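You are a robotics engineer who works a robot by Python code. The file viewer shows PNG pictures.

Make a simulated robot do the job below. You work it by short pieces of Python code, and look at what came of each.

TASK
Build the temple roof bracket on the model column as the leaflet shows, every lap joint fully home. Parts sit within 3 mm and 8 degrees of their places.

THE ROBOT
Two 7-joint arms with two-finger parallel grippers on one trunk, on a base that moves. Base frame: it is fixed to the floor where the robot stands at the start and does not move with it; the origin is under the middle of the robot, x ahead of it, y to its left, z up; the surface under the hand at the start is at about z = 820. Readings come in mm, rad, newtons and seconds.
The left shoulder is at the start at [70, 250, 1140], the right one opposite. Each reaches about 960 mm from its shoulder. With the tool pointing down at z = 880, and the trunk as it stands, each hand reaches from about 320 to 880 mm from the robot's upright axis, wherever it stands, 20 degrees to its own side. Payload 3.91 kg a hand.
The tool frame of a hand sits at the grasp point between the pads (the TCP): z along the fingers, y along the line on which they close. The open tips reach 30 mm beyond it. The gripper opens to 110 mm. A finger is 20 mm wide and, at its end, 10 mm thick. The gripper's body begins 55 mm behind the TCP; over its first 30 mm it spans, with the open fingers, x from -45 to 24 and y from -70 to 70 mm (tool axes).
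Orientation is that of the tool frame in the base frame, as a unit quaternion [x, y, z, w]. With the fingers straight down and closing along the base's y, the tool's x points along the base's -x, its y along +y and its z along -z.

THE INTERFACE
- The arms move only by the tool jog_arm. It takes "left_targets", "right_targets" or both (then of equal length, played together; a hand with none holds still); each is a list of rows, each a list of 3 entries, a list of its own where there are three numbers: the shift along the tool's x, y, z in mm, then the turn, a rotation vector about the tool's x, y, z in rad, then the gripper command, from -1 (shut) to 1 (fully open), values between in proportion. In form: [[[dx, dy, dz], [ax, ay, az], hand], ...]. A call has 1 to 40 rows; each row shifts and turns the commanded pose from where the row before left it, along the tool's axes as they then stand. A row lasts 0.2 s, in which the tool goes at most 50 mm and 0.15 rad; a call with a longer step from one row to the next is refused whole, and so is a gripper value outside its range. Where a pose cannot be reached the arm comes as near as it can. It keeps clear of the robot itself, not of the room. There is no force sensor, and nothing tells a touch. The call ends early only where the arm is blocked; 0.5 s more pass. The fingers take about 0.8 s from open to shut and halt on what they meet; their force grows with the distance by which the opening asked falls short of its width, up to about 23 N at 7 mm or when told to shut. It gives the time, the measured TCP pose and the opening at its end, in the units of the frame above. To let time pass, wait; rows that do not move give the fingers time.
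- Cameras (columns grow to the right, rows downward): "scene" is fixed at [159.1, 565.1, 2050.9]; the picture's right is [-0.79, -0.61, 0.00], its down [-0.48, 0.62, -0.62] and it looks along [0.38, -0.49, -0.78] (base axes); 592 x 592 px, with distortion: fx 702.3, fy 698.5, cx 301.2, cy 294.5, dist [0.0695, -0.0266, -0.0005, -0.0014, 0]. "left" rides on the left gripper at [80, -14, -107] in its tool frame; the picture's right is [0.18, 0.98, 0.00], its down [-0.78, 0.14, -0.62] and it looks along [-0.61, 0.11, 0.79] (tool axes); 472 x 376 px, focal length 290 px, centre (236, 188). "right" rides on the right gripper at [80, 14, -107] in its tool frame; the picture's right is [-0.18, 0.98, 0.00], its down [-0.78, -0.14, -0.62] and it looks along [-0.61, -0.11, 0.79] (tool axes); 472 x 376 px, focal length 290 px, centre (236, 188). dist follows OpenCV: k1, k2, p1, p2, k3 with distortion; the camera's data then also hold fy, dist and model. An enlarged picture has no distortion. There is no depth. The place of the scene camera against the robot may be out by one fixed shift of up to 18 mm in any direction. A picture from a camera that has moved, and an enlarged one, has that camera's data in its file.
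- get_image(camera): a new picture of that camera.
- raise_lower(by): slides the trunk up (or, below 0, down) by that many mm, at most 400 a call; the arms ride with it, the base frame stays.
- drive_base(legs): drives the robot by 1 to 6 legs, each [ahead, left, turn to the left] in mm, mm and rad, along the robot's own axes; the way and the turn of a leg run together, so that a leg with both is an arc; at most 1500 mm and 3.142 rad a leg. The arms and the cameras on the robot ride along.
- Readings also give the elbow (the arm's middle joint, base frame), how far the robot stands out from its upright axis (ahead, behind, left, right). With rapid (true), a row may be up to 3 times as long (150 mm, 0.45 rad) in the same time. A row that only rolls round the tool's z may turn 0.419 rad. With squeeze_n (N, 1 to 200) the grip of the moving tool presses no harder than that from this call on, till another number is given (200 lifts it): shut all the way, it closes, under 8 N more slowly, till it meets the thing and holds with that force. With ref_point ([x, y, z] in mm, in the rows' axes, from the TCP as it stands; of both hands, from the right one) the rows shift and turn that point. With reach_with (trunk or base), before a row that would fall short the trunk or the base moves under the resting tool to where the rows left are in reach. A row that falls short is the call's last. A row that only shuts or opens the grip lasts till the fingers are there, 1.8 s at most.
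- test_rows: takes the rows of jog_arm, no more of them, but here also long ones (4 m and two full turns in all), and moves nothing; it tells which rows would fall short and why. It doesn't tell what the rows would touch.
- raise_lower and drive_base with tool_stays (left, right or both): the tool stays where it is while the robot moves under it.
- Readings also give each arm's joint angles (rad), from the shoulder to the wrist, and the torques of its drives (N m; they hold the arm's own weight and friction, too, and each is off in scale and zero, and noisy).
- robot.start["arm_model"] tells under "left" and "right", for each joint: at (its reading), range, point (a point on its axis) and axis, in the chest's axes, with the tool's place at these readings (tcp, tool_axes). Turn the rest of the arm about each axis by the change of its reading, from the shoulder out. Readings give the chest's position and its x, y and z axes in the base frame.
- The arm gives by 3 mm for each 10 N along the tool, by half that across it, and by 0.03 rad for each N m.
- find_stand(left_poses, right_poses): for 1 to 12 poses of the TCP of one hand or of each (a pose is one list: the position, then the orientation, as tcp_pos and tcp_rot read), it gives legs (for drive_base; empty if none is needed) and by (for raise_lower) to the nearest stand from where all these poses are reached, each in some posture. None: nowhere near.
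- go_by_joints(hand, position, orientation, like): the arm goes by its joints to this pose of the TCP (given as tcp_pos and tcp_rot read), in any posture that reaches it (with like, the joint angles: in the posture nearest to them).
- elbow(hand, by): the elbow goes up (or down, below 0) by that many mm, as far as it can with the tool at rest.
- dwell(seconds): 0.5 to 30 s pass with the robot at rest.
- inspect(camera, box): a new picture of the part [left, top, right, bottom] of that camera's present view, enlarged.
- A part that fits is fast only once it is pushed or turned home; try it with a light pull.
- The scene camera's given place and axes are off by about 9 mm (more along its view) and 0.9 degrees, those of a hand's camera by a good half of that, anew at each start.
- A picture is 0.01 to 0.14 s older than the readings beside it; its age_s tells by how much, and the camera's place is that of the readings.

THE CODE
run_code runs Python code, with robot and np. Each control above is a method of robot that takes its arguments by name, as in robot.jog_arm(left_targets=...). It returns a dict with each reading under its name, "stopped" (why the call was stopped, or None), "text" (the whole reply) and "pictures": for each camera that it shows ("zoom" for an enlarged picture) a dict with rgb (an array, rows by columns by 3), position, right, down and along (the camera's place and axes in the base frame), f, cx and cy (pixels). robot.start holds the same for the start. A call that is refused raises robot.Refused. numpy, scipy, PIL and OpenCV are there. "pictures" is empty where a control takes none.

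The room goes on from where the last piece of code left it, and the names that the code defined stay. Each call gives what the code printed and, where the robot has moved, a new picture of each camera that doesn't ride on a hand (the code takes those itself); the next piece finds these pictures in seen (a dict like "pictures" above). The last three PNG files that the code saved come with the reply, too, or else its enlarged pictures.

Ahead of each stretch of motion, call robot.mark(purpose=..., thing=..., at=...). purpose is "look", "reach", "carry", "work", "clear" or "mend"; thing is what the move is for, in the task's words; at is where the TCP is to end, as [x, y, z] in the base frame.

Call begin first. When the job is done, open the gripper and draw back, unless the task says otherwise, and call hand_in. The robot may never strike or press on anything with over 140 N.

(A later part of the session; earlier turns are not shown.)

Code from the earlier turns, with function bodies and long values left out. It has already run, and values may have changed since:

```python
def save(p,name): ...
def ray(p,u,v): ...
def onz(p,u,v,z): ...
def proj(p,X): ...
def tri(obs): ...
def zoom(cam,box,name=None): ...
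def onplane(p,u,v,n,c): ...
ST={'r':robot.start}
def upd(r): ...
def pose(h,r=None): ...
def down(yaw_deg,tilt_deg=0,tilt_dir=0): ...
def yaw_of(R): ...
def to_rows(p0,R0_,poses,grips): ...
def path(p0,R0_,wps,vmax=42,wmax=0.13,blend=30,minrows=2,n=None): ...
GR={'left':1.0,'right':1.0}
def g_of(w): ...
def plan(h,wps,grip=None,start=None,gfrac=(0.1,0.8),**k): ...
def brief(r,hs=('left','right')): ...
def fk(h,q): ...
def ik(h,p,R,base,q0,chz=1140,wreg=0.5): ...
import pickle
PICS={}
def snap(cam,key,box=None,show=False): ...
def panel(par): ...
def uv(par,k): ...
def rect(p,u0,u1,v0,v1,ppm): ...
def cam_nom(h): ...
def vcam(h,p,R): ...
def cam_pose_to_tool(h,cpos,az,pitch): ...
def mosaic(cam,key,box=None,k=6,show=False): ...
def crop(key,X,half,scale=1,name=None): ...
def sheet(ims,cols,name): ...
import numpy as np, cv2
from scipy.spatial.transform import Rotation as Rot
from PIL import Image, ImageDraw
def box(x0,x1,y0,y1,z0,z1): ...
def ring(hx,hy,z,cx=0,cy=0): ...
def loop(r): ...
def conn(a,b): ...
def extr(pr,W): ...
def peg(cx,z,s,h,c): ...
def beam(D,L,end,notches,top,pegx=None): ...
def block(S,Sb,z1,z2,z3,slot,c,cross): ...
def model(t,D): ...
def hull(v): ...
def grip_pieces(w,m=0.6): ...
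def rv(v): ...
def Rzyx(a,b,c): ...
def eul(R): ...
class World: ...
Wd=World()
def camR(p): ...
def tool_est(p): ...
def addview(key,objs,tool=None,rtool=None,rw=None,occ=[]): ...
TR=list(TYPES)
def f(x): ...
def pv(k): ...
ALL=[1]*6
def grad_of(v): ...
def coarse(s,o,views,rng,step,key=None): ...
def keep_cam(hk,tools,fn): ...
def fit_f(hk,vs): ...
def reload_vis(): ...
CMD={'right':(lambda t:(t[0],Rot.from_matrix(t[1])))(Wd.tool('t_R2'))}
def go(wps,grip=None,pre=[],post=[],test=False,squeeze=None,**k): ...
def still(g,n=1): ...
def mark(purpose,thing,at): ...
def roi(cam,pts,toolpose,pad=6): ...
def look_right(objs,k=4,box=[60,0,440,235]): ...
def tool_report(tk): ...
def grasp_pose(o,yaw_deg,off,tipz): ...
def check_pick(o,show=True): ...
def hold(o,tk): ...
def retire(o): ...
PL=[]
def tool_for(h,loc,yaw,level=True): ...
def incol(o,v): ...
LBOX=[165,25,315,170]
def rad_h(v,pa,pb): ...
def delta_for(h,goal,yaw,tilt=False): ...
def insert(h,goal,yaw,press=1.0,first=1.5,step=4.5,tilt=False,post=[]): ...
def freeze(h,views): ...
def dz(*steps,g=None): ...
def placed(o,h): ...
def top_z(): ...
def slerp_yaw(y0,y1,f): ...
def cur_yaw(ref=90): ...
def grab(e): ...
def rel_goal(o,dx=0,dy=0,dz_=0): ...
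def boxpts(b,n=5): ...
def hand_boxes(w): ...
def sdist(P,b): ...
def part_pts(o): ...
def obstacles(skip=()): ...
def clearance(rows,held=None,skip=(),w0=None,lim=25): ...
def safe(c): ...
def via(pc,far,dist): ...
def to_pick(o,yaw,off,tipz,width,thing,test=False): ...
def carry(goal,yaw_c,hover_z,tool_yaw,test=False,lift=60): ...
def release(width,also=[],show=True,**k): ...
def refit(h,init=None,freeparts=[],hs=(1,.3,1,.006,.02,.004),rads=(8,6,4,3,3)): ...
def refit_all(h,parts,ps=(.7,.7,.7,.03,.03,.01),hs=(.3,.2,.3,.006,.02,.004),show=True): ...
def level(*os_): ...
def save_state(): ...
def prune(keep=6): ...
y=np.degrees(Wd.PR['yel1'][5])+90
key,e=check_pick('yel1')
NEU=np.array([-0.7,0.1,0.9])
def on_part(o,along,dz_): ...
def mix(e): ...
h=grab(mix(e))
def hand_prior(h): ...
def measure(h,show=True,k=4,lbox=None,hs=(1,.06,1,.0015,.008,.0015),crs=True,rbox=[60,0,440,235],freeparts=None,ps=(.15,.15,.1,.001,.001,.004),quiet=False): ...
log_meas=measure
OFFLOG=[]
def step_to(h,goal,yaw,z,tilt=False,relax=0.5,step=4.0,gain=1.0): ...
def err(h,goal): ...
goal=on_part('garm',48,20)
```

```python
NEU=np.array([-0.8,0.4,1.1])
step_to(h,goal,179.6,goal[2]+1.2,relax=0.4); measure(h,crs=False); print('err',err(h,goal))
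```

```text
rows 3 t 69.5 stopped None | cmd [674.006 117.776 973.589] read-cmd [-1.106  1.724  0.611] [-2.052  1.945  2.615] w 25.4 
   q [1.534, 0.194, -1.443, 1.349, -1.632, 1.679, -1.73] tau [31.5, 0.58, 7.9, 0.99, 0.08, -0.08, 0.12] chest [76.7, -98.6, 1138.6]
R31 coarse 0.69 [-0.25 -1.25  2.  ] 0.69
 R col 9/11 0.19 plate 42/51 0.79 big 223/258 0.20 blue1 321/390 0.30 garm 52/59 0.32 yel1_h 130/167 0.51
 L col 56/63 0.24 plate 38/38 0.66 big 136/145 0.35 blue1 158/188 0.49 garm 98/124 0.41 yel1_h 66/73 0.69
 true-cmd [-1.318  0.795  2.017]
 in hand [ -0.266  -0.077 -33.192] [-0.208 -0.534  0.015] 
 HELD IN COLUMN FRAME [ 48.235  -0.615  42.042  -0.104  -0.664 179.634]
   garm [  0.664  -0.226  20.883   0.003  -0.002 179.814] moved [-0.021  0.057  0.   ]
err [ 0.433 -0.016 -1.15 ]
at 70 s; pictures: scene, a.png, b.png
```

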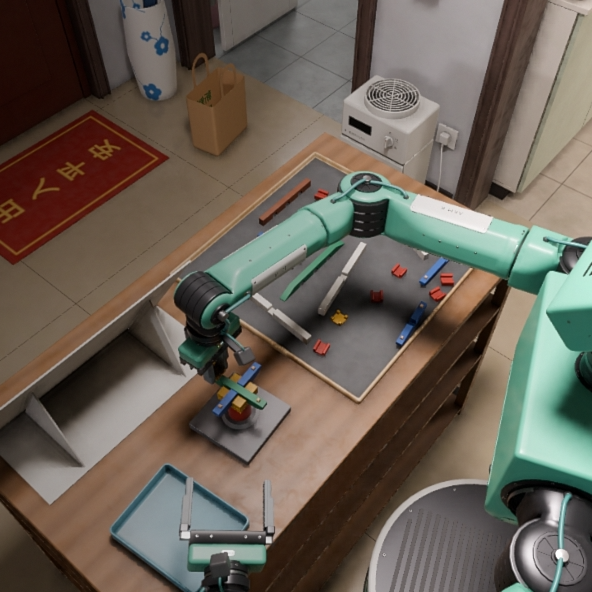

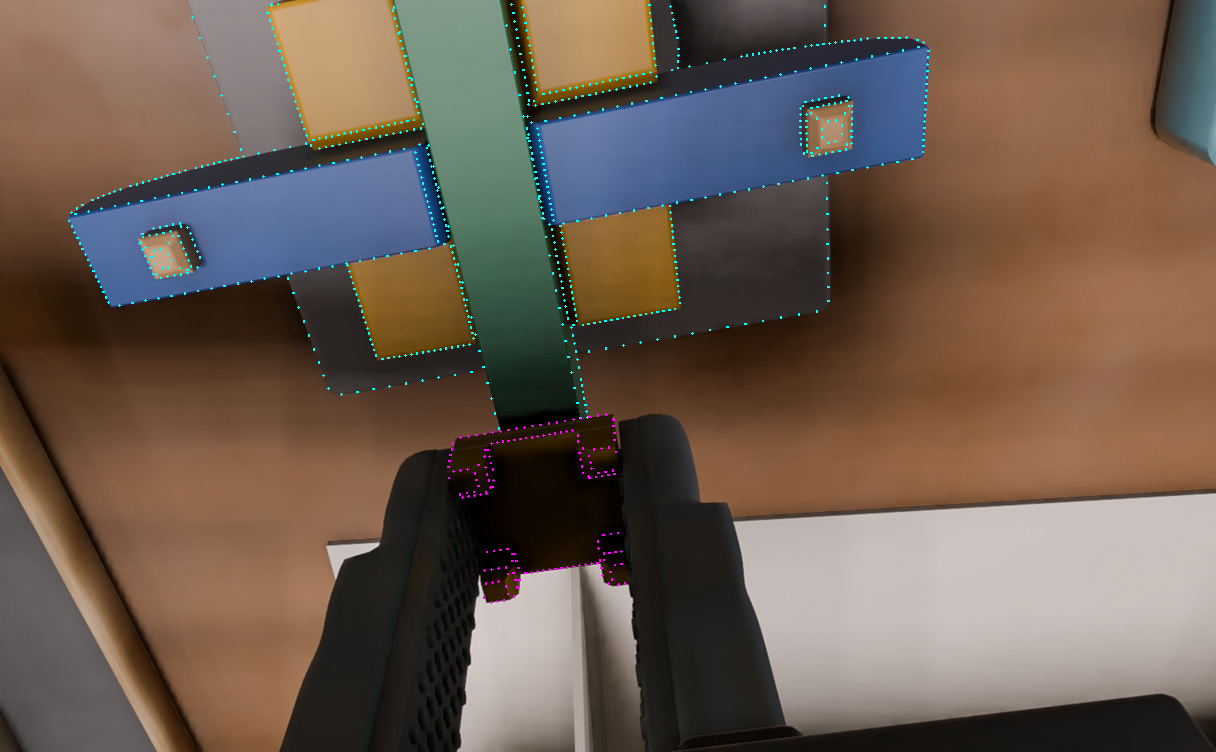

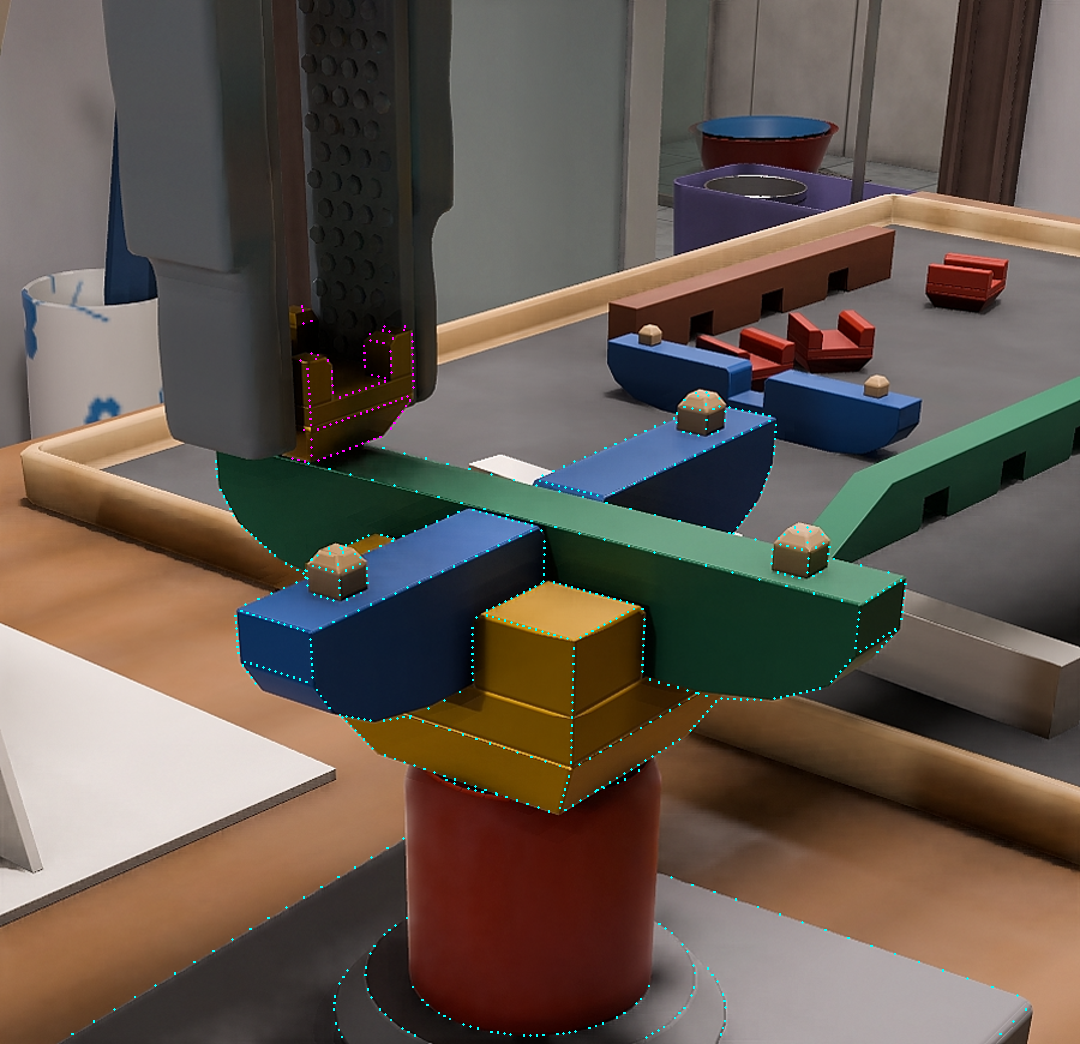

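```python
def release(width,seat_z,show=False,**k):
    o,h,thing=ST['held']; placed(o,h); Wd.PR[o][2]=seat_z; mark('clear',thing,CMD['right'][0]+[0,0,50]); go([],pre=still(g_of(width)))
    measure(None,ps=(.3,.3,.3,.003,.003,.008),show=show,**k); d=incol(o,None)
    assert abs(d[2]-seat_z)<0.5 and np.abs(d[3:5]).max()<1,d
    level(*PL); save_state()
def shot(name='b.png'): Wd.draw(ST['lk'],name,scale=1.0,objs=['col'])
release(37,goal[2]); shot()
y=np.degrees(Wd.PR['yel2'][5])+90
r=to_pick('yel2',y,0,3.5,38,'second small yellow block')
key,e=check_pick('yel2')
```

```text
rows 1 t 70.1 stopped None | cmd [674.006 117.776 973.589] read-cmd [-0.306  1.524  0.311] [-2.105  3.944  2.615] w 36.6 
   q [1.536, 0.192, -1.443, 1.346, -1.632, 1.681, -1.731] tau [32.48, 0.16, 7.81, 0.73, 0.05, 0.06, 0.11] chest [76.7, -98.5, 1138.6]
R32 coarse 0.7 [ 0. -1.  0.] 0.65
 R col 9/13 0.10 plate 42/51 0.68 big 217/257 0.19 blue1 331/391 0.30 garm 50/58 0.30 yel1 158/228 0.35
 L col 56/62 0.30 plate 38/38 0.64 big 136/145 0.34 blue1 152/188 0.41 garm 94/121 0.47 yel1 90/104 0.38
 true-cmd [-1.094  1.224  1.248]
   big [ 0.126 -0.057  0.057  0.003 -0.012 89.542] moved [-0.042  0.011 -0.018]
   blue1 [ 0.461 -0.479 20.883 -0.178  0.043 89.592] moved [-0.005  0.006 -0.015]
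   garm [  0.668  -0.295  20.855   0.043  -0.003 179.609] moved [ 0.004 -0.069 -0.029]
   yel1 [ 48.624  -0.605  41.019  -0.045  -0.172 179.678] moved [0.388 0.01  0.128]
clearance {'panel': (66.3, 0), 'big': (24.7, 0), 'garm': (16.9, 0), 'yel1': (4.6, 0), 'yel2': (20.9, 11)}
clearance {}
12 every row is in reach
rows 12 t 73.5 stopped None | cmd [ 612.356 -186.787  892.285] read-cmd [-2.456 -1.013  1.515] [ 1.971 -4.014  0.525] w 37.1 
   q [1.339, 0.99, -1.452, 2.117, -1.723, 1.569, -1.691] tau [20.67, 2.48, 7.07, 2.19, 0.0, 0.19, 0.14] chest [76.0, -100.7, 1139.8]
coarse (array([ 0.25, -0.75,  0.  ]), np.float64(0.6379292539179553))
R33 {'white2': (114, 136, 0.43), 'white3': (75, 85, 0.22), 'yel2': (131, 188, 0.41), 'redD': (207, 224, 0.42), 'redE': (100, 123, 0.68)}
part shift [0.059 0.099 0.    0.    0.    0.   ]
true [ 610.486 -187.498  893.942] true-cmd [-1.869 -0.711  1.656] [-0.381 -3.549  1.312]  true-read [ 0.317 -0.684 -0.208] [-1.587  0.463  0.129]
at 74 s; pictures: scene, b.png, a.png
```

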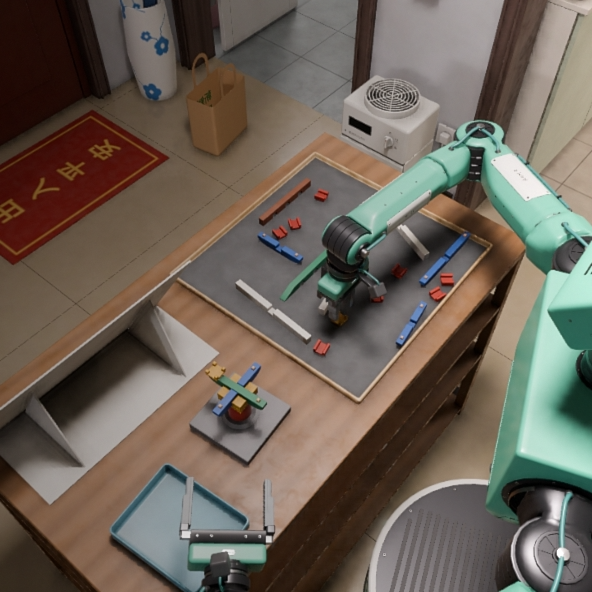

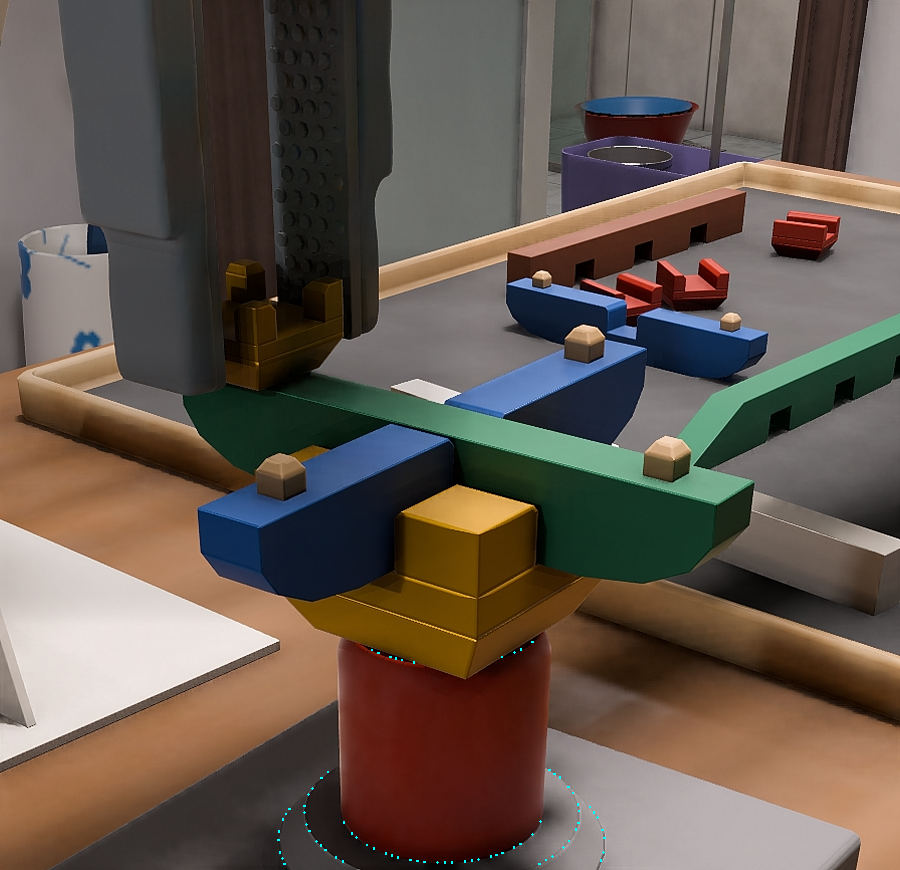

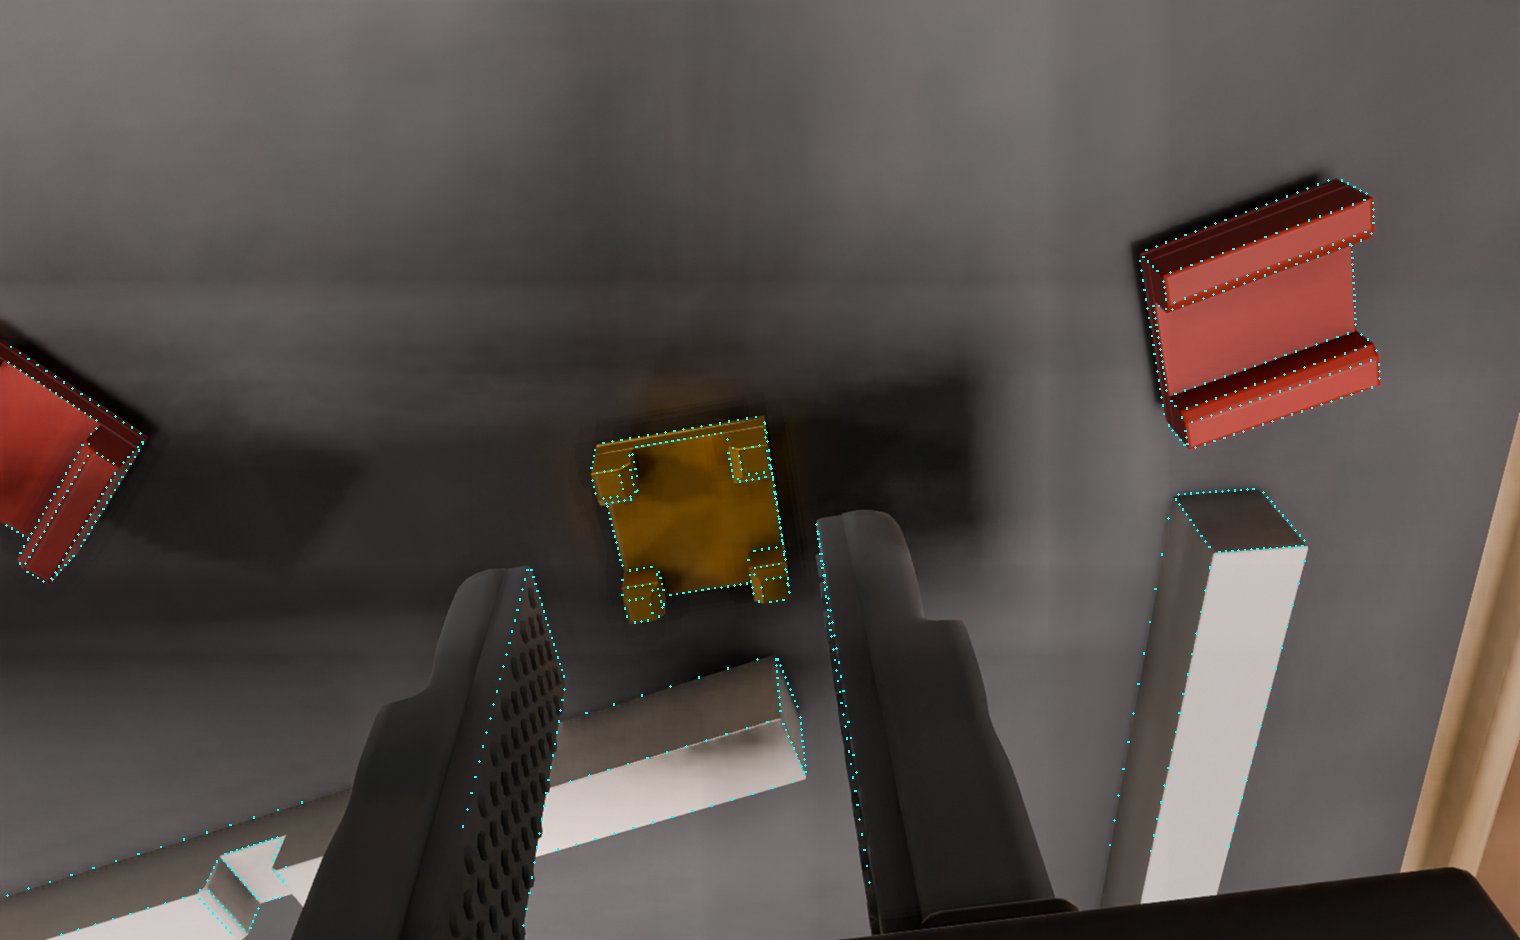

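```python
OFFC=np.array([-0.9,0.8,1.5])
def good_fit(h):
    a=Wd.stat[ST['key']].get(h,(0,1,9)); b=Wd.stat[ST['lk']].get(h,(0,1,9))
    return a[0]>0.55*a[1] and a[2]<0.9 and (b[1]<25 or (b[0]>0.55*b[1] and b[2]<1.2))
def seat(h,goalf,yaw,entry,gap=1.2,tol=0.75,tilt=False,show=True):
    "goalf() gives the seat; entry: height above the seat at which guidance begins"
    for it in range(2):
        assert good_fit(h),'poor fit'
        g=goalf(); e_=err(h,g); print('err',e_)
        if np.linalg.norm(e_[:2])<tol: break
        assert np.linalg.norm(e_[:2])<5
        step_to(h,g,yaw,min(g[2]+entry+0.9,g[2]-e_[2]-0.5) if -e_[2]>entry+1.5 else g[2]-e_[2],tilt=tilt,relax=0.45 if it==0 else 0.2); measure(h,crs=False,show=False,quiet=True)
    g=goalf(); e_=err(h,g); assert np.linalg.norm(e_[:2])<1.2,e_
    step_to(h,g,yaw,g[2]+gap,relax=0.35,tilt=tilt); measure(h,crs=False,show=show); print('FINAL err',err(h,goalf()))
    return goalf()
h=grab(mix(e))
gf=lambda:on_part('garm',-48,20)
r=carry(gf(),179.6,gf()[2]+6+3.5,183.6)
measure(h); goal=seat(h,gf,179.6,6)
```

```text
rows 5 t 75.2 stopped None | cmd [ 613.049 -186.433  858.307] read-cmd [-2.749  0.733  1.393] [-0.015 -2.     0.998] w 25.6 
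   q [1.283, 0.979, -1.482, 2.096, -1.787, 1.52, -1.696] tau [21.05, 3.23, 7.07, 2.28, 0.05, 0.06, 0.07] chest [76.0, -100.7, 1139.8]
clearance {'white2': (19.3, 0)}
12 every row is in reach
rows 12 t 78.1 stopped None | cmd [578.358 112.475 982.725] read-cmd [-2.458  2.025  0.175] [-0.     0.     2.463] w 25.6 
   q [1.534, 0.209, -1.438, 1.632, -1.602, 1.695, -1.463] tau [29.16, 0.07, 8.05, 0.14, 0.03, 0.11, 0.11] chest [76.9, -97.2, 1140.2]
coarse hand [-1.4 -0.2  0. ] 0.6
R34 coarse 0.66 [-0.5  -1.25  0.5 ] 0.6
 R col 71/93 0.46 plate 62/72 0.46 big 25/57 0.52 blue1 84/127 0.50 garm 57/62 0.26 yel2_h 125/165 0.43
 L col 54/61 0.41 plate 38/38 0.25 big 138/144 0.26 blue1 118/137 0.33 garm 91/110 0.44 yel1 148/160 0.48 yel2_h 58/76 0.49
 true-cmd [-2.795  1.281  0.611]
 in hand [ -1.289  -0.048 -33.457] [-0.208 -0.247  0.031] 
 HELD IN COLUMN FRAME [-47.887   0.677  49.509  -0.216  -0.22  179.774]
err [ 0.518 -0.675 -8.63 ]
rows 2 t 79.6 stopped None | cmd [578.018 112.234 980.775] read-cmd [-1.118  1.366 -0.175] [-0.     0.     5.503] w 25.6 
   q [1.531, 0.211, -1.44, 1.634, -1.604, 1.693, -1.464] tau [28.64, 0.86, 8.31, 0.9, 0.06, 0.09, 0.14] chest [76.9, -97.4, 1140.2]
R35 coarse 0.66 [-0.25 -0.75  0.  ] 0.6
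 true-cmd [-1.849  1.199  0.502]
 in hand [ -1.295  -0.051 -33.473] [-0.206 -0.271  0.027] 
 HELD IN COLUMN FRAME [-47.283   0.326  47.434  -0.224  -0.22  179.782]
err [-0.105 -0.375 -6.567]
rows 3 t 80.6 stopped None | cmd [577.569 112.137 975.199] read-cmd [-0.669  1.063  1.501] [-0.049  1.999  0.679] w 25.6 
   q [1.525, 0.213, -1.445, 1.634, -1.609, 1.688, -1.456] tau [28.41, 1.19, 8.22, 0.54, 0.06, 0.04, 0.04] chest [76.9, -97.3, 1140.2]
R36 coarse 0.65 [-0.5  0.   0.5] 0.61
 R col 67/92 0.58 plate 59/72 0.60 big 26/50 0.85 blue1 84/129 0.52 garm 57/61 0.32 yel2_h 130/164 0.50
 L col 55/64 0.40 plate 38/38 0.31 big 139/145 0.25 blue1 116/135 0.39 garm 76/92 0.34 yel1 151/160 0.51 yel2_h 53/75 0.50
 true-cmd [-1.748  0.937  1.842]
 in hand [ -1.303  -0.053 -33.457] [-0.21  -0.235  0.021] 
 HELD IN COLUMN FRAME [-47.718  -0.064  43.211  -0.149  -0.31  179.305]
FINAL err [ 0.217  0.084 -2.368]
at 81 s; pictures: scene, a.png, b.png
```

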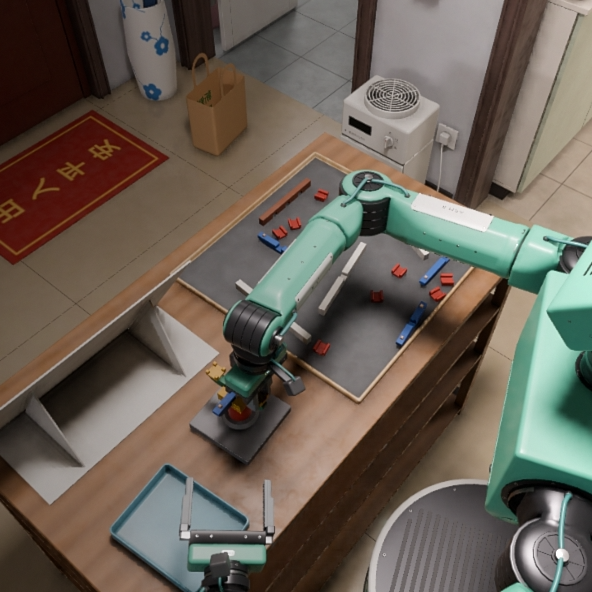

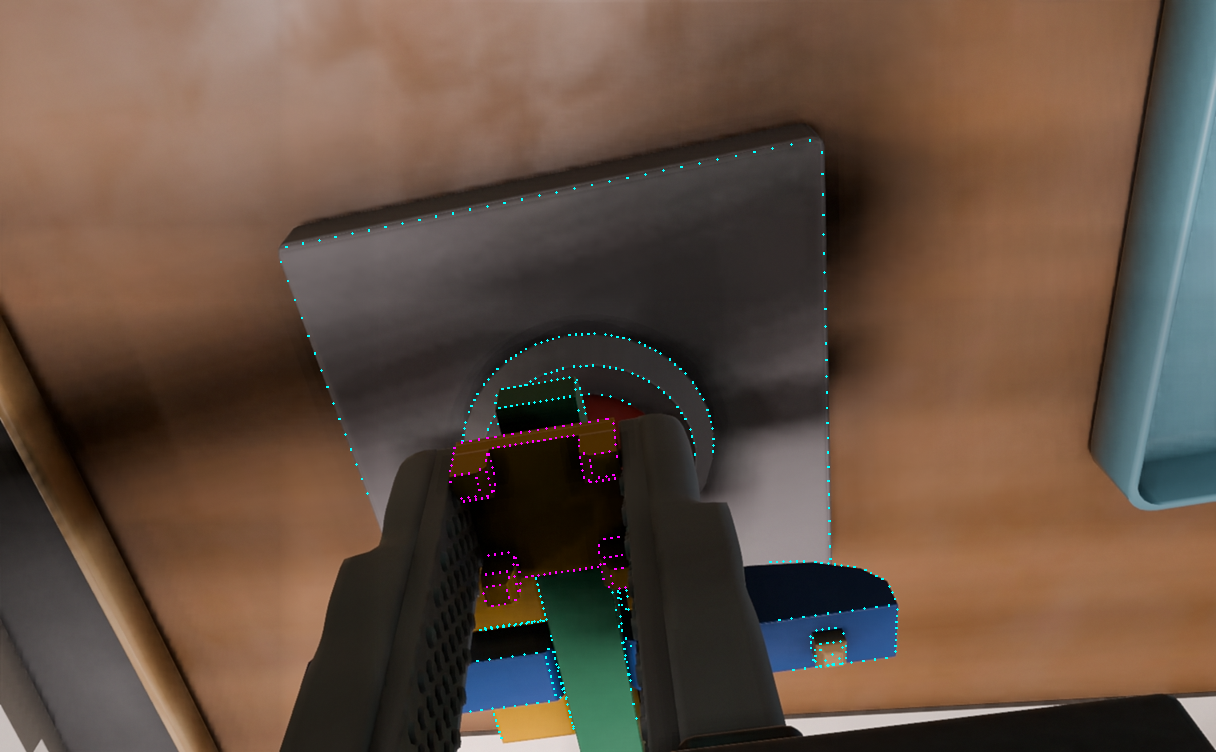

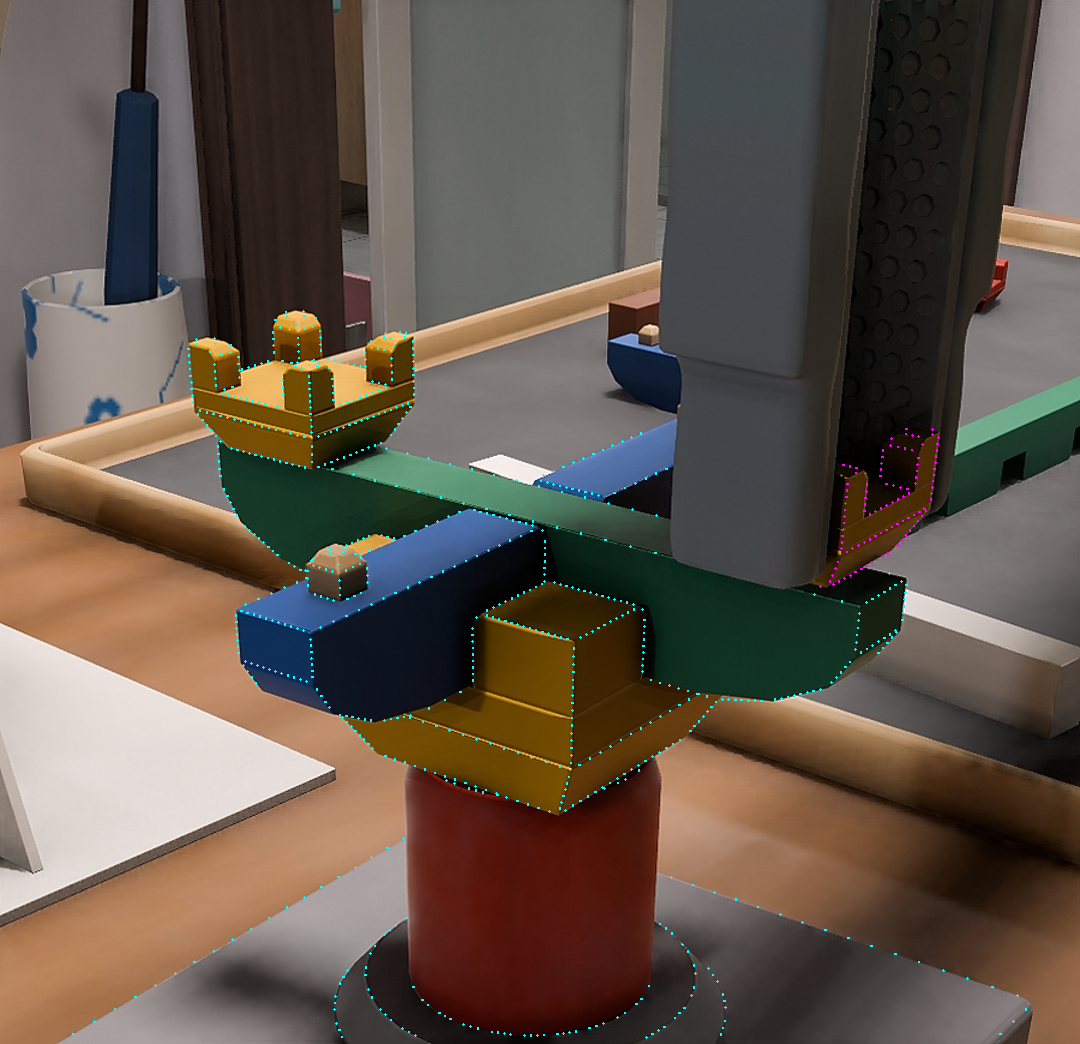

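```python
def release(width,seat_z,show=False,keep=0.6,**k):
    o,h,thing=ST['held']; gap=incol(h,Wd.views[ST['key']])[2]-seat_z; assert gap<3.2,gap
    placed(o,h); Wd.PR[o][2]=seat_z; mark('clear',thing,CMD['right'][0]+[0,0,50])
    go([],pre=(dz(-(gap-keep))+still(GR['right']) if gap>1.5 else [])+still(g_of(width)))
    measure(None,ps=(.3,.3,.3,.003,.003,.008),show=show,quiet=True,**k); d=incol(o,None)
    assert abs(d[2]-seat_z)<0.5 and np.abs(d[3:5]).max()<1,d
    level(*PL); save_state()
NEU=np.array([-1.0,0.5,1.6])
release(37,goal[2]); shot()
y=np.degrees(Wd.PR['redD'][5])+180
r=to_pick('redD',y,0,3.5,37,'first red block')
key,e=check_pick('redD')
```

```text
rows 3 t 81.5 stopped None | cmd [577.569 112.137 973.431] read-cmd [-1.969  0.863 -0.031] [-2.048  1.949  0.679] w 36.6 
   q [1.524, 0.213, -1.447, 1.635, -1.611, 1.686, -1.456] tau [29.61, 0.06, 8.36, 0.71, 0.06, 0.08, 0.14] chest [76.9, -97.3, 1140.2]
R37 coarse 0.65 [ 1.   -0.25  0.  ] 0.6
 true-cmd [-1.607  0.373  1.301]
   big [ 0.19  -0.173  0.002  0.009 -0.058 89.596] moved [ 0.064 -0.172 -0.081]
   blue1 [ 0.395 -0.681 20.983 -0.055  0.174 89.385] moved [-0.053 -0.038  0.073]
   garm [  0.241  -0.485  20.842   0.024  -0.025 179.661] moved [-0.256 -0.054 -0.001]
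   yel1 [ 48.464  -0.999  40.966  -0.05   -0.015 179.632] moved [-0.047 -0.142 -0.083]
   yel2 [-47.831  -0.456  41.014  -0.083  -0.006 179.096] moved [-0.113 -0.392  0.171]
clearance {'big': (23.8, 0), 'garm': (16.9, 0), 'yel2': (4.8, 0), 'white3': (17.1, 14), 'redD': (20.6, 14)}
clearance {'white3': (0.8, 5)}
Traceback (most recent call last):
  File "code55", line 11, in <module>
    r=to_pick('redD',y,0,3.5,37,'first red block')
  File "code43", line 55, in to_pick
    safe(c); t=robot.test_rows(right_targets=rows+to_rows(hov,gR,[(gp-OFF,gR)],[g_of(width)]))['text']; print(len(rows),t); assert t.startswith('every row')
    ~~~~^^^
  File "code43", line 39, in safe
    for k,(m,i) in c.items(): assert m>(35 if k in('panel','left hand') else 1.0),(k,m,i)
                                     ^^^^^^^^^^^^^^^^^^^^^^^^^^^^^^^^^^^^^^^^^^^^
AssertionError: ('white3', 0.8, 5)
at 82 s; pictures: scene, b.png
```

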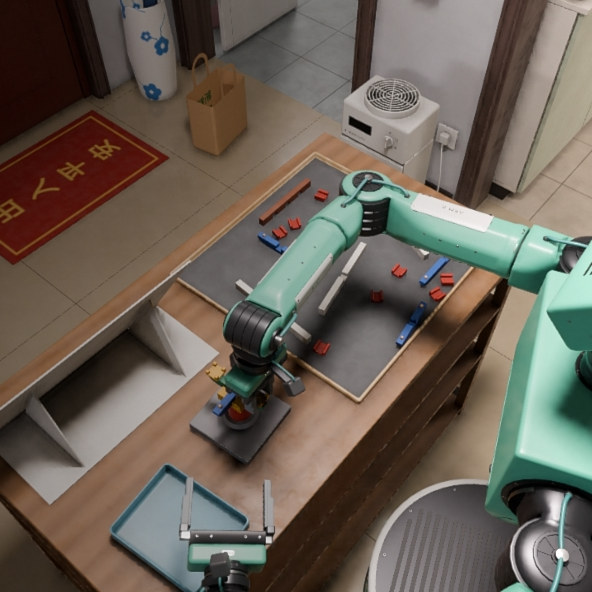

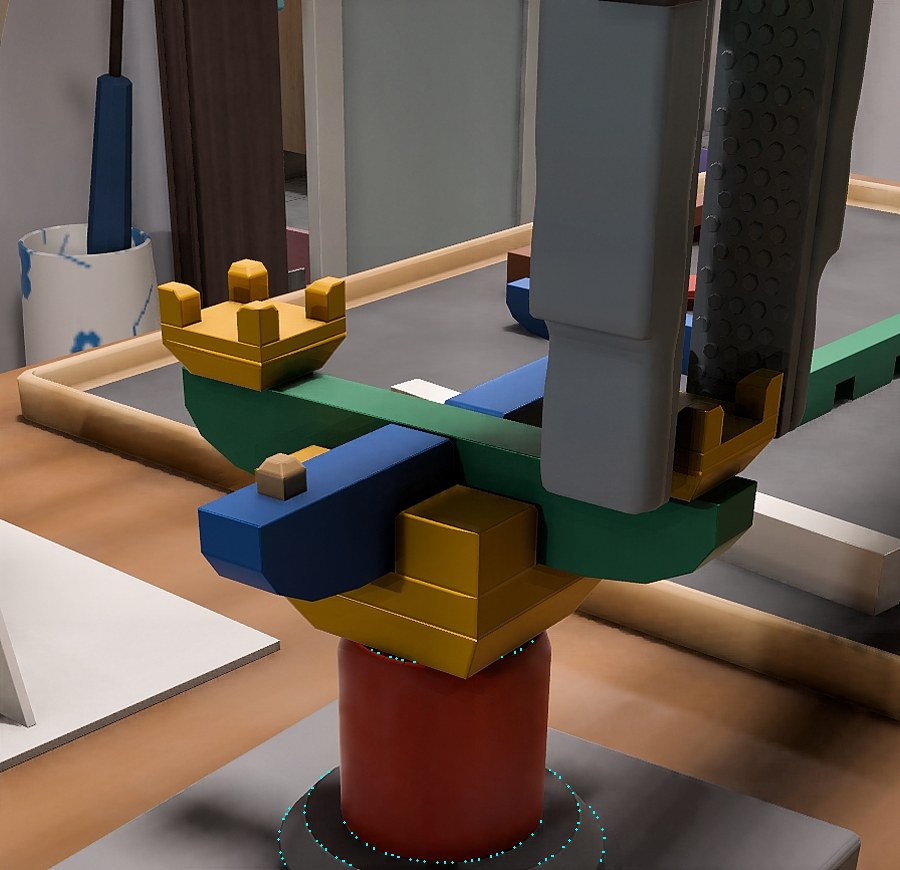

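```python
OFF=np.array([-1.0,0,1.3])
y=np.degrees(Wd.PR['redE'][5])+180
r=to_pick('redE',y,0,3.5,37,'first red block')
key,e=check_pick('redE')
```

```text
clearance {'big': (23.7, 0), 'garm': (16.7, 0), 'yel2': (4.8, 0), 'redE': (20.2, 13)}
clearance {}
14 every row is in reach
rows 14 t 85.3 stopped None | cmd [ 583.177 -285.125  891.885] read-cmd [-0.277  2.325  0.415] [-0.038  4.472 -0.868] w 36.6 
   q [1.286, 1.274, -1.438, 2.25, -1.723, 1.515, -0.935] tau [14.81, 4.26, 6.79, 1.43, 0.02, 0.09, 0.2] chest [75.7, -100.2, 1143.8]
coarse (array([ 0.5 , -2.25,  1.5 ]), np.float64(0.6335901052527214))
R38 {'blue3': (113, 131, 0.52), 'blueL': (59, 82, 1.29), 'ang': (41, 42, 0.14), 'white2': (149, 166, 0.34), 'redE': (182, 205, 0.73), 'redF': (14, 14, 0.3), 'redG': (21, 23, 0.9), 'redH': (4, 27, 2.27)}
part shift [-0.021 -0.032  0.     0.     0.     0.001]
true [ 583.118 -284.752  894.063] true-cmd [-0.059  0.373  2.178] [-0.97   2.731 -1.891]  true-read [ 0.457 -2.199  1.486] [ 0.141 -0.646  0.446]
at 85 s; pictures: scene, a.png
```

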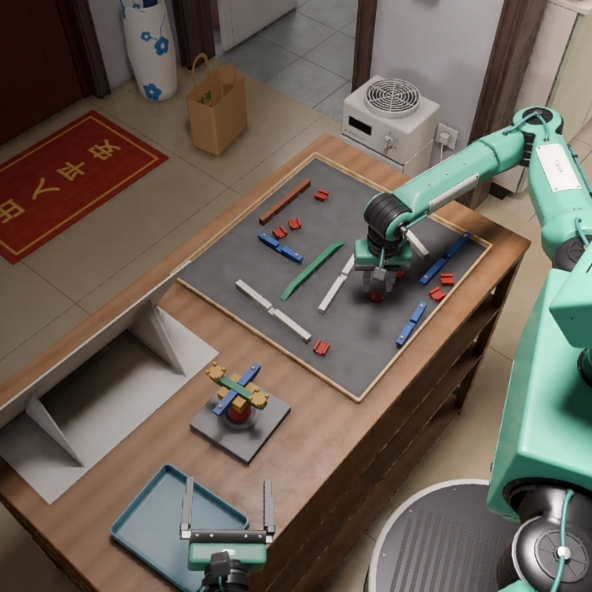

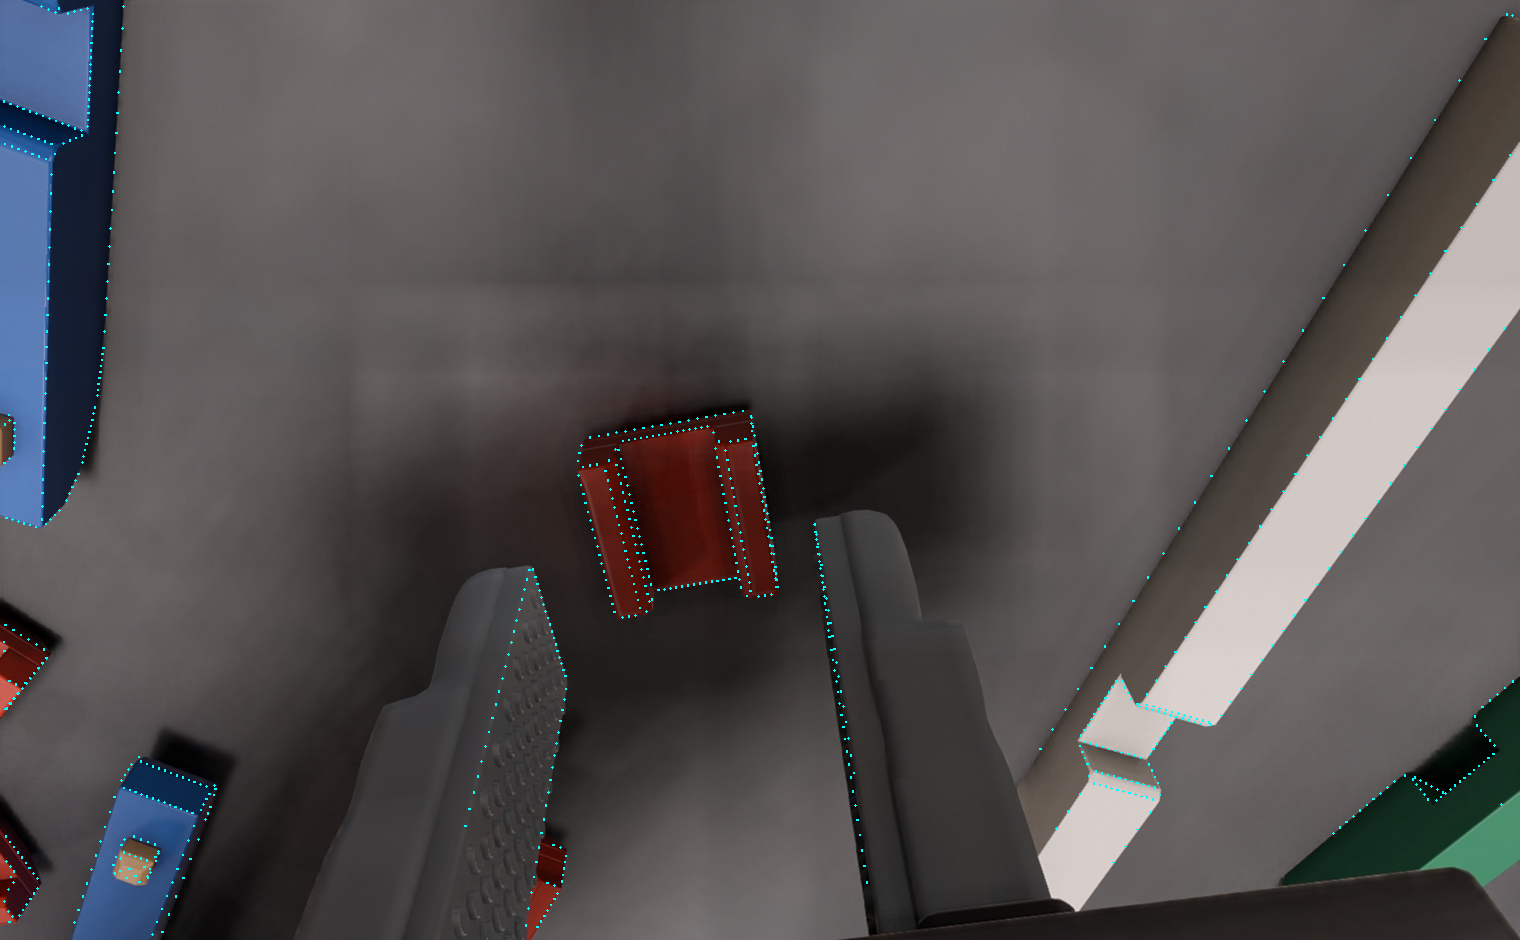

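```python
h=grab(mix(e))
gf=lambda:on_part('blue1',-48,20)
r=carry(gf(),89.5,gf()[2]+6+3.5,93.6)
measure(h); goal=seat(h,gf,89.5,6,gap=1.0)
```

```text
rows 5 t 87.0 stopped None | cmd [ 582.685 -285.594  857.796] read-cmd [-0.785  1.394  0.604] [-3.635  6.224  4.398] w 25.6 
   q [1.222, 1.267, -1.47, 2.231, -1.794, 1.452, -0.949] tau [15.13, 5.35, 6.62, 2.29, 0.06, 0.03, 0.17] chest [75.8, -100.2, 1143.8]
clearance {}
13 every row is in reach
rows 13 t 90.8 stopped None | cmd [628.519  66.809 982.853] read-cmd [-1.119 -0.909  1.747] [-0.076  2.827  2.786] w 25.5 
   q [1.539, 0.333, -1.433, 1.628, -1.593, 1.696, -0.017] tau [29.08, 0.54, 8.28, 0.44, 0.13, 0.01, 0.15] chest [77.5, -99.6, 1138.7]
coarse hand [ 0.2    0.6   -0.016] 0.57
R39 coarse 0.67 [-1.   -0.25  1.5 ] 0.63
 R col 4/6 0.45 plate 41/46 0.55 big 220/242 0.18 blue1 114/129 0.41 garm 63/66 0.38 yel1 204/243 0.32 yel2 253/276 0.45 redE_h 125/177 0.48
 L col 59/65 0.29 plate 38/38 0.45 big 128/142 0.41 blue1 144/171 0.62 garm 75/93 0.43 yel1 139/160 0.41 yel2 166/188 0.50 redE_h 98/105 0.40
 true-cmd [-1.694 -0.387  2.652]
 in hand [  0.14   -0.077 -32.706] [-0.17  -0.41   0.073] 
 HELD IN COLUMN FRAME [ -1.003 -49.722  52.429  -0.005  -0.324  89.643]
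err [  1.205   1.044 -11.547]
rows 2 t 91.4 stopped None | cmd [629.344  67.527 978.68 ] read-cmd [-1.044 -0.827  1.82 ] [-0.072  2.827  5.284] w 25.5 
   q [1.534, 0.332, -1.438, 1.623, -1.599, 1.691, -0.021] tau [29.39, 0.95, 8.08, 1.06, 0.01, -0.09, 0.09] chest [77.6, -99.5, 1138.7]
R40 coarse 0.67 [ 0.   -0.75  1.  ] 0.64
 true-cmd [-1.394  0.435  2.943]
 in hand [  0.125  -0.049 -32.811] [-0.184 -0.527  0.083] 
 HELD IN COLUMN FRAME [  0.176 -48.272  48.441  -0.     -0.437  89.695]
err [ 0.027 -0.414 -7.59 ]
rows 3 t 92.4 stopped None | cmd [629.258  67.092 972.56 ] read-cmd [0.042 0.008 2.04 ] [-1.515  4.207 -2.62 ] w 25.5 
   q [1.525, 0.33, -1.443, 1.621, -1.607, 1.684, -0.014] tau [29.24, 0.12, 8.1, 0.86, 0.02, 0.11, 0.1] chest [77.6, -99.6, 1138.8]
R41 coarse 0.66 [-1. -1.  1.] 0.65
 R col 11/13 0.38 plate 41/46 0.36 big 231/252 0.18 blue1 120/121 0.33 garm 63/68 0.47 yel1 244/291 0.31 yel2 252/285 0.45 redE_h 131/178 0.48
 L col 58/63 0.30 plate 37/38 0.50 big 127/142 0.44 blue1 110/136 0.61 garm 75/93 0.41 yel1 134/160 0.38 yel2 167/188 0.46 redE_h 97/101 0.45
 true-cmd [-1.171  0.248  2.115]
 in hand [  0.181  -0.074 -32.725] [-0.181 -0.549  0.054] 
 HELD IN COLUMN FRAME [  0.279 -48.89   41.578   0.043  -0.378  89.178]
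FINAL err [-0.278  0.29  -0.747]
at 92 s; pictures: scene, a.png, b.png
```

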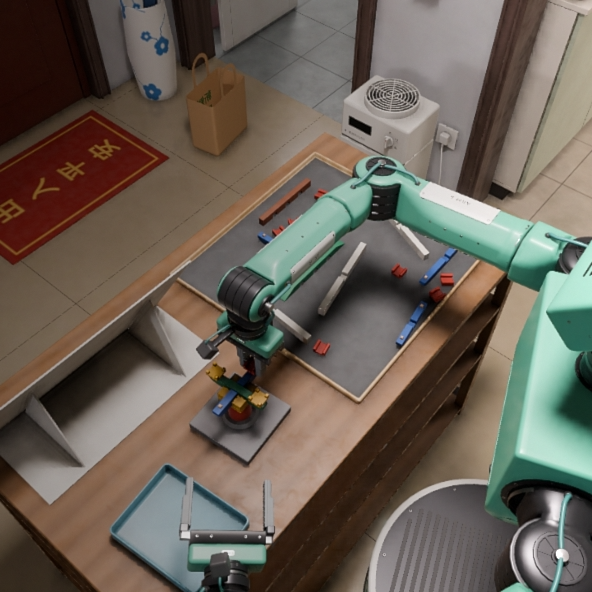

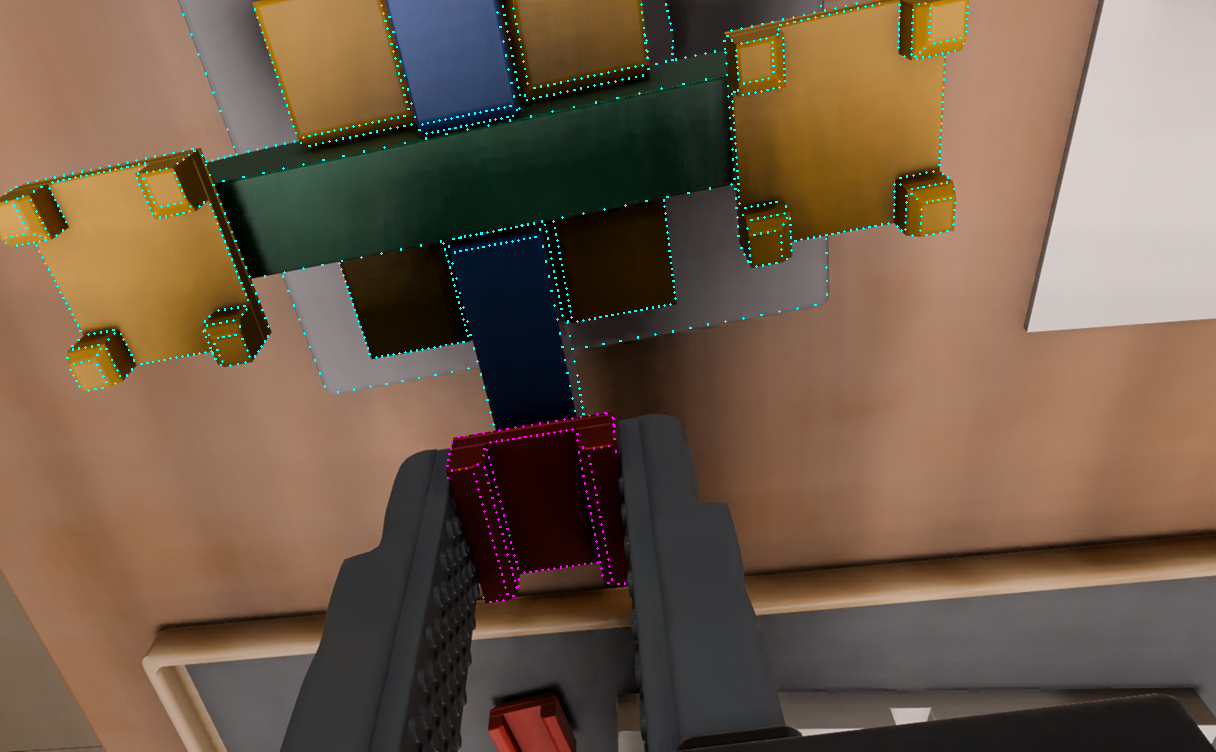

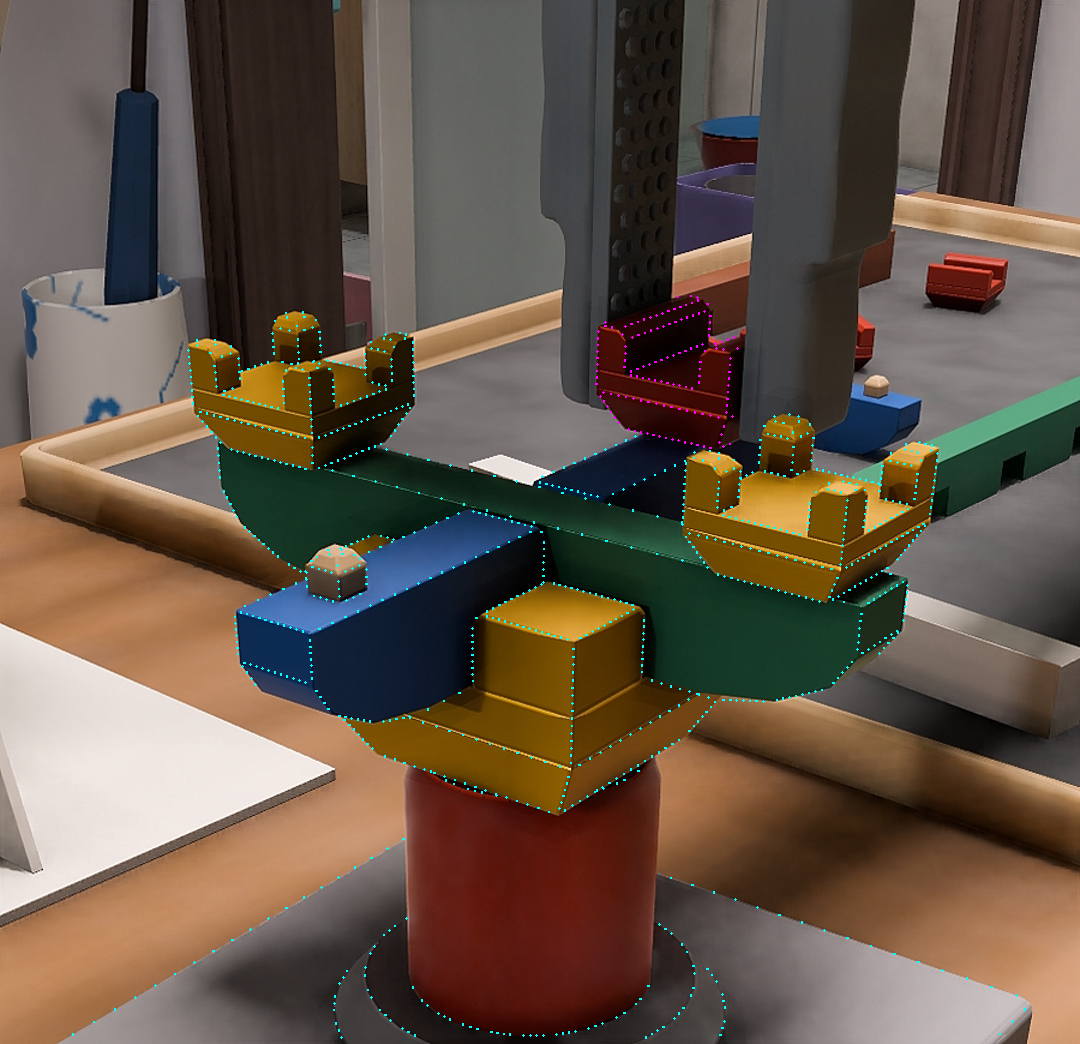

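```python
def delta_for(h,goal,yaw,tilt=False):
    v=Wd.views[ST['key']]; p,R=Wd.opose(h,v); cp,cR=Wd.opose('col'); P=cp+cR@np.array(goal,float)
    dy=(np.radians(yaw)-eul(cR.T@R)[2]+np.pi)%(2*np.pi)-np.pi
    dy=0 if abs(dy)<0.004 else 0.7*dy
    dR=Rot.from_euler('z',dy)
    if tilt:
        z=R[:,2]; ax=np.cross(z,[0,0,1.]); dR=dR*Rot.from_rotvec(ax*(0.7 if np.linalg.norm(ax)>0.005 else 0))
    tp,_=Wd.tool(v['tool']); tp2=P+dR.apply(tp-p)
    return CMD['right'][0]+(tp2-tp),dR*CMD['right'][1]
release(37,goal[2]); shot()
y=np.degrees(Wd.PR['redF'][5])+180
r=to_pick('redF',y,0,3.5,37,'second red block')
key,e=check_pick('redF')
```

```text
rows 1 t 93.1 stopped None | cmd [629.258  67.092 972.56 ] read-cmd [-1.058  1.808  0.74 ] [-2.963  5.587 -2.62 ] w 36.5 
   q [1.525, 0.33, -1.443, 1.621, -1.606, 1.686, -0.012] tau [30.11, 0.81, 7.85, 0.42, 0.04, 0.06, 0.04] chest [77.5, -99.5, 1138.7]
R42 coarse 0.67 [-0.75 -1.25  1.5 ] 0.62
 true-cmd [-1.707  0.79   1.912]
   big [ 0.3   -0.318 -0.031 -0.066 -0.031 89.62 ] moved [ 0.025 -0.045 -0.022]
   blue1 [ 0.56  -0.682 20.821 -0.049  0.078 89.653] moved [ 0.103 -0.079 -0.011]
   garm [  0.21   -0.624  20.777   0.178  -0.003 179.745] moved [-0.045 -0.085 -0.03 ]
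   yel1 [ 48.343  -0.902  41.003  -0.122   0.019 179.754] moved [-0.012 -0.027 -0.014]
   yel2 [-47.869  -0.517  41.033  -0.055  -0.125 179.207] moved [-0.022 -0.027 -0.048]
   redE [  0.473 -48.55   41.     -0.065  -0.131  89.216] moved [0.195 0.34  0.169]
clearance {'big': (23.8, 0), 'blue1': (15.9, 0), 'redE': (4.5, 0), 'redF': (20.2, 14)}
clearance {}
15 every row is in reach
rows 15 t 97.1 stopped None | cmd [ 583.972 -375.972  891.885] read-cmd [-2.272  1.472  0.615] [1.382 4.254 7.581] w 36.5 
   q [1.302, 1.517, -1.463, 2.241, -1.679, 1.456, -0.543] tau [10.78, 4.63, 6.8, 1.35, -0.01, 0.12, 0.13] chest [76.5, -100.8, 1138.1]
coarse (array([ 0.5 , -1.75,  1.  ]), np.float64(0.6592027360083982))
R43 {'blue3': (8, 9, 1.1), 'blueL': (67, 83, 0.65), 'white1': (34, 42, 0.58), 'white2': (96, 106, 0.25), 'redF': (157, 205, 0.68), 'redG': (158, 178, 0.26), 'redH': (153, 153, 0.48)}
part shift [-0.105  0.022  0.     0.     0.    -0.   ]
true [ 582.577 -375.17   893.153] true-cmd [-1.395  0.802  1.268] [-1.593  4.255  5.761]  true-read [ 0.475 -1.817  0.932] [-0.6   -0.557 -0.92 ]
at 97 s; pictures: scene, b.png, a.png
```

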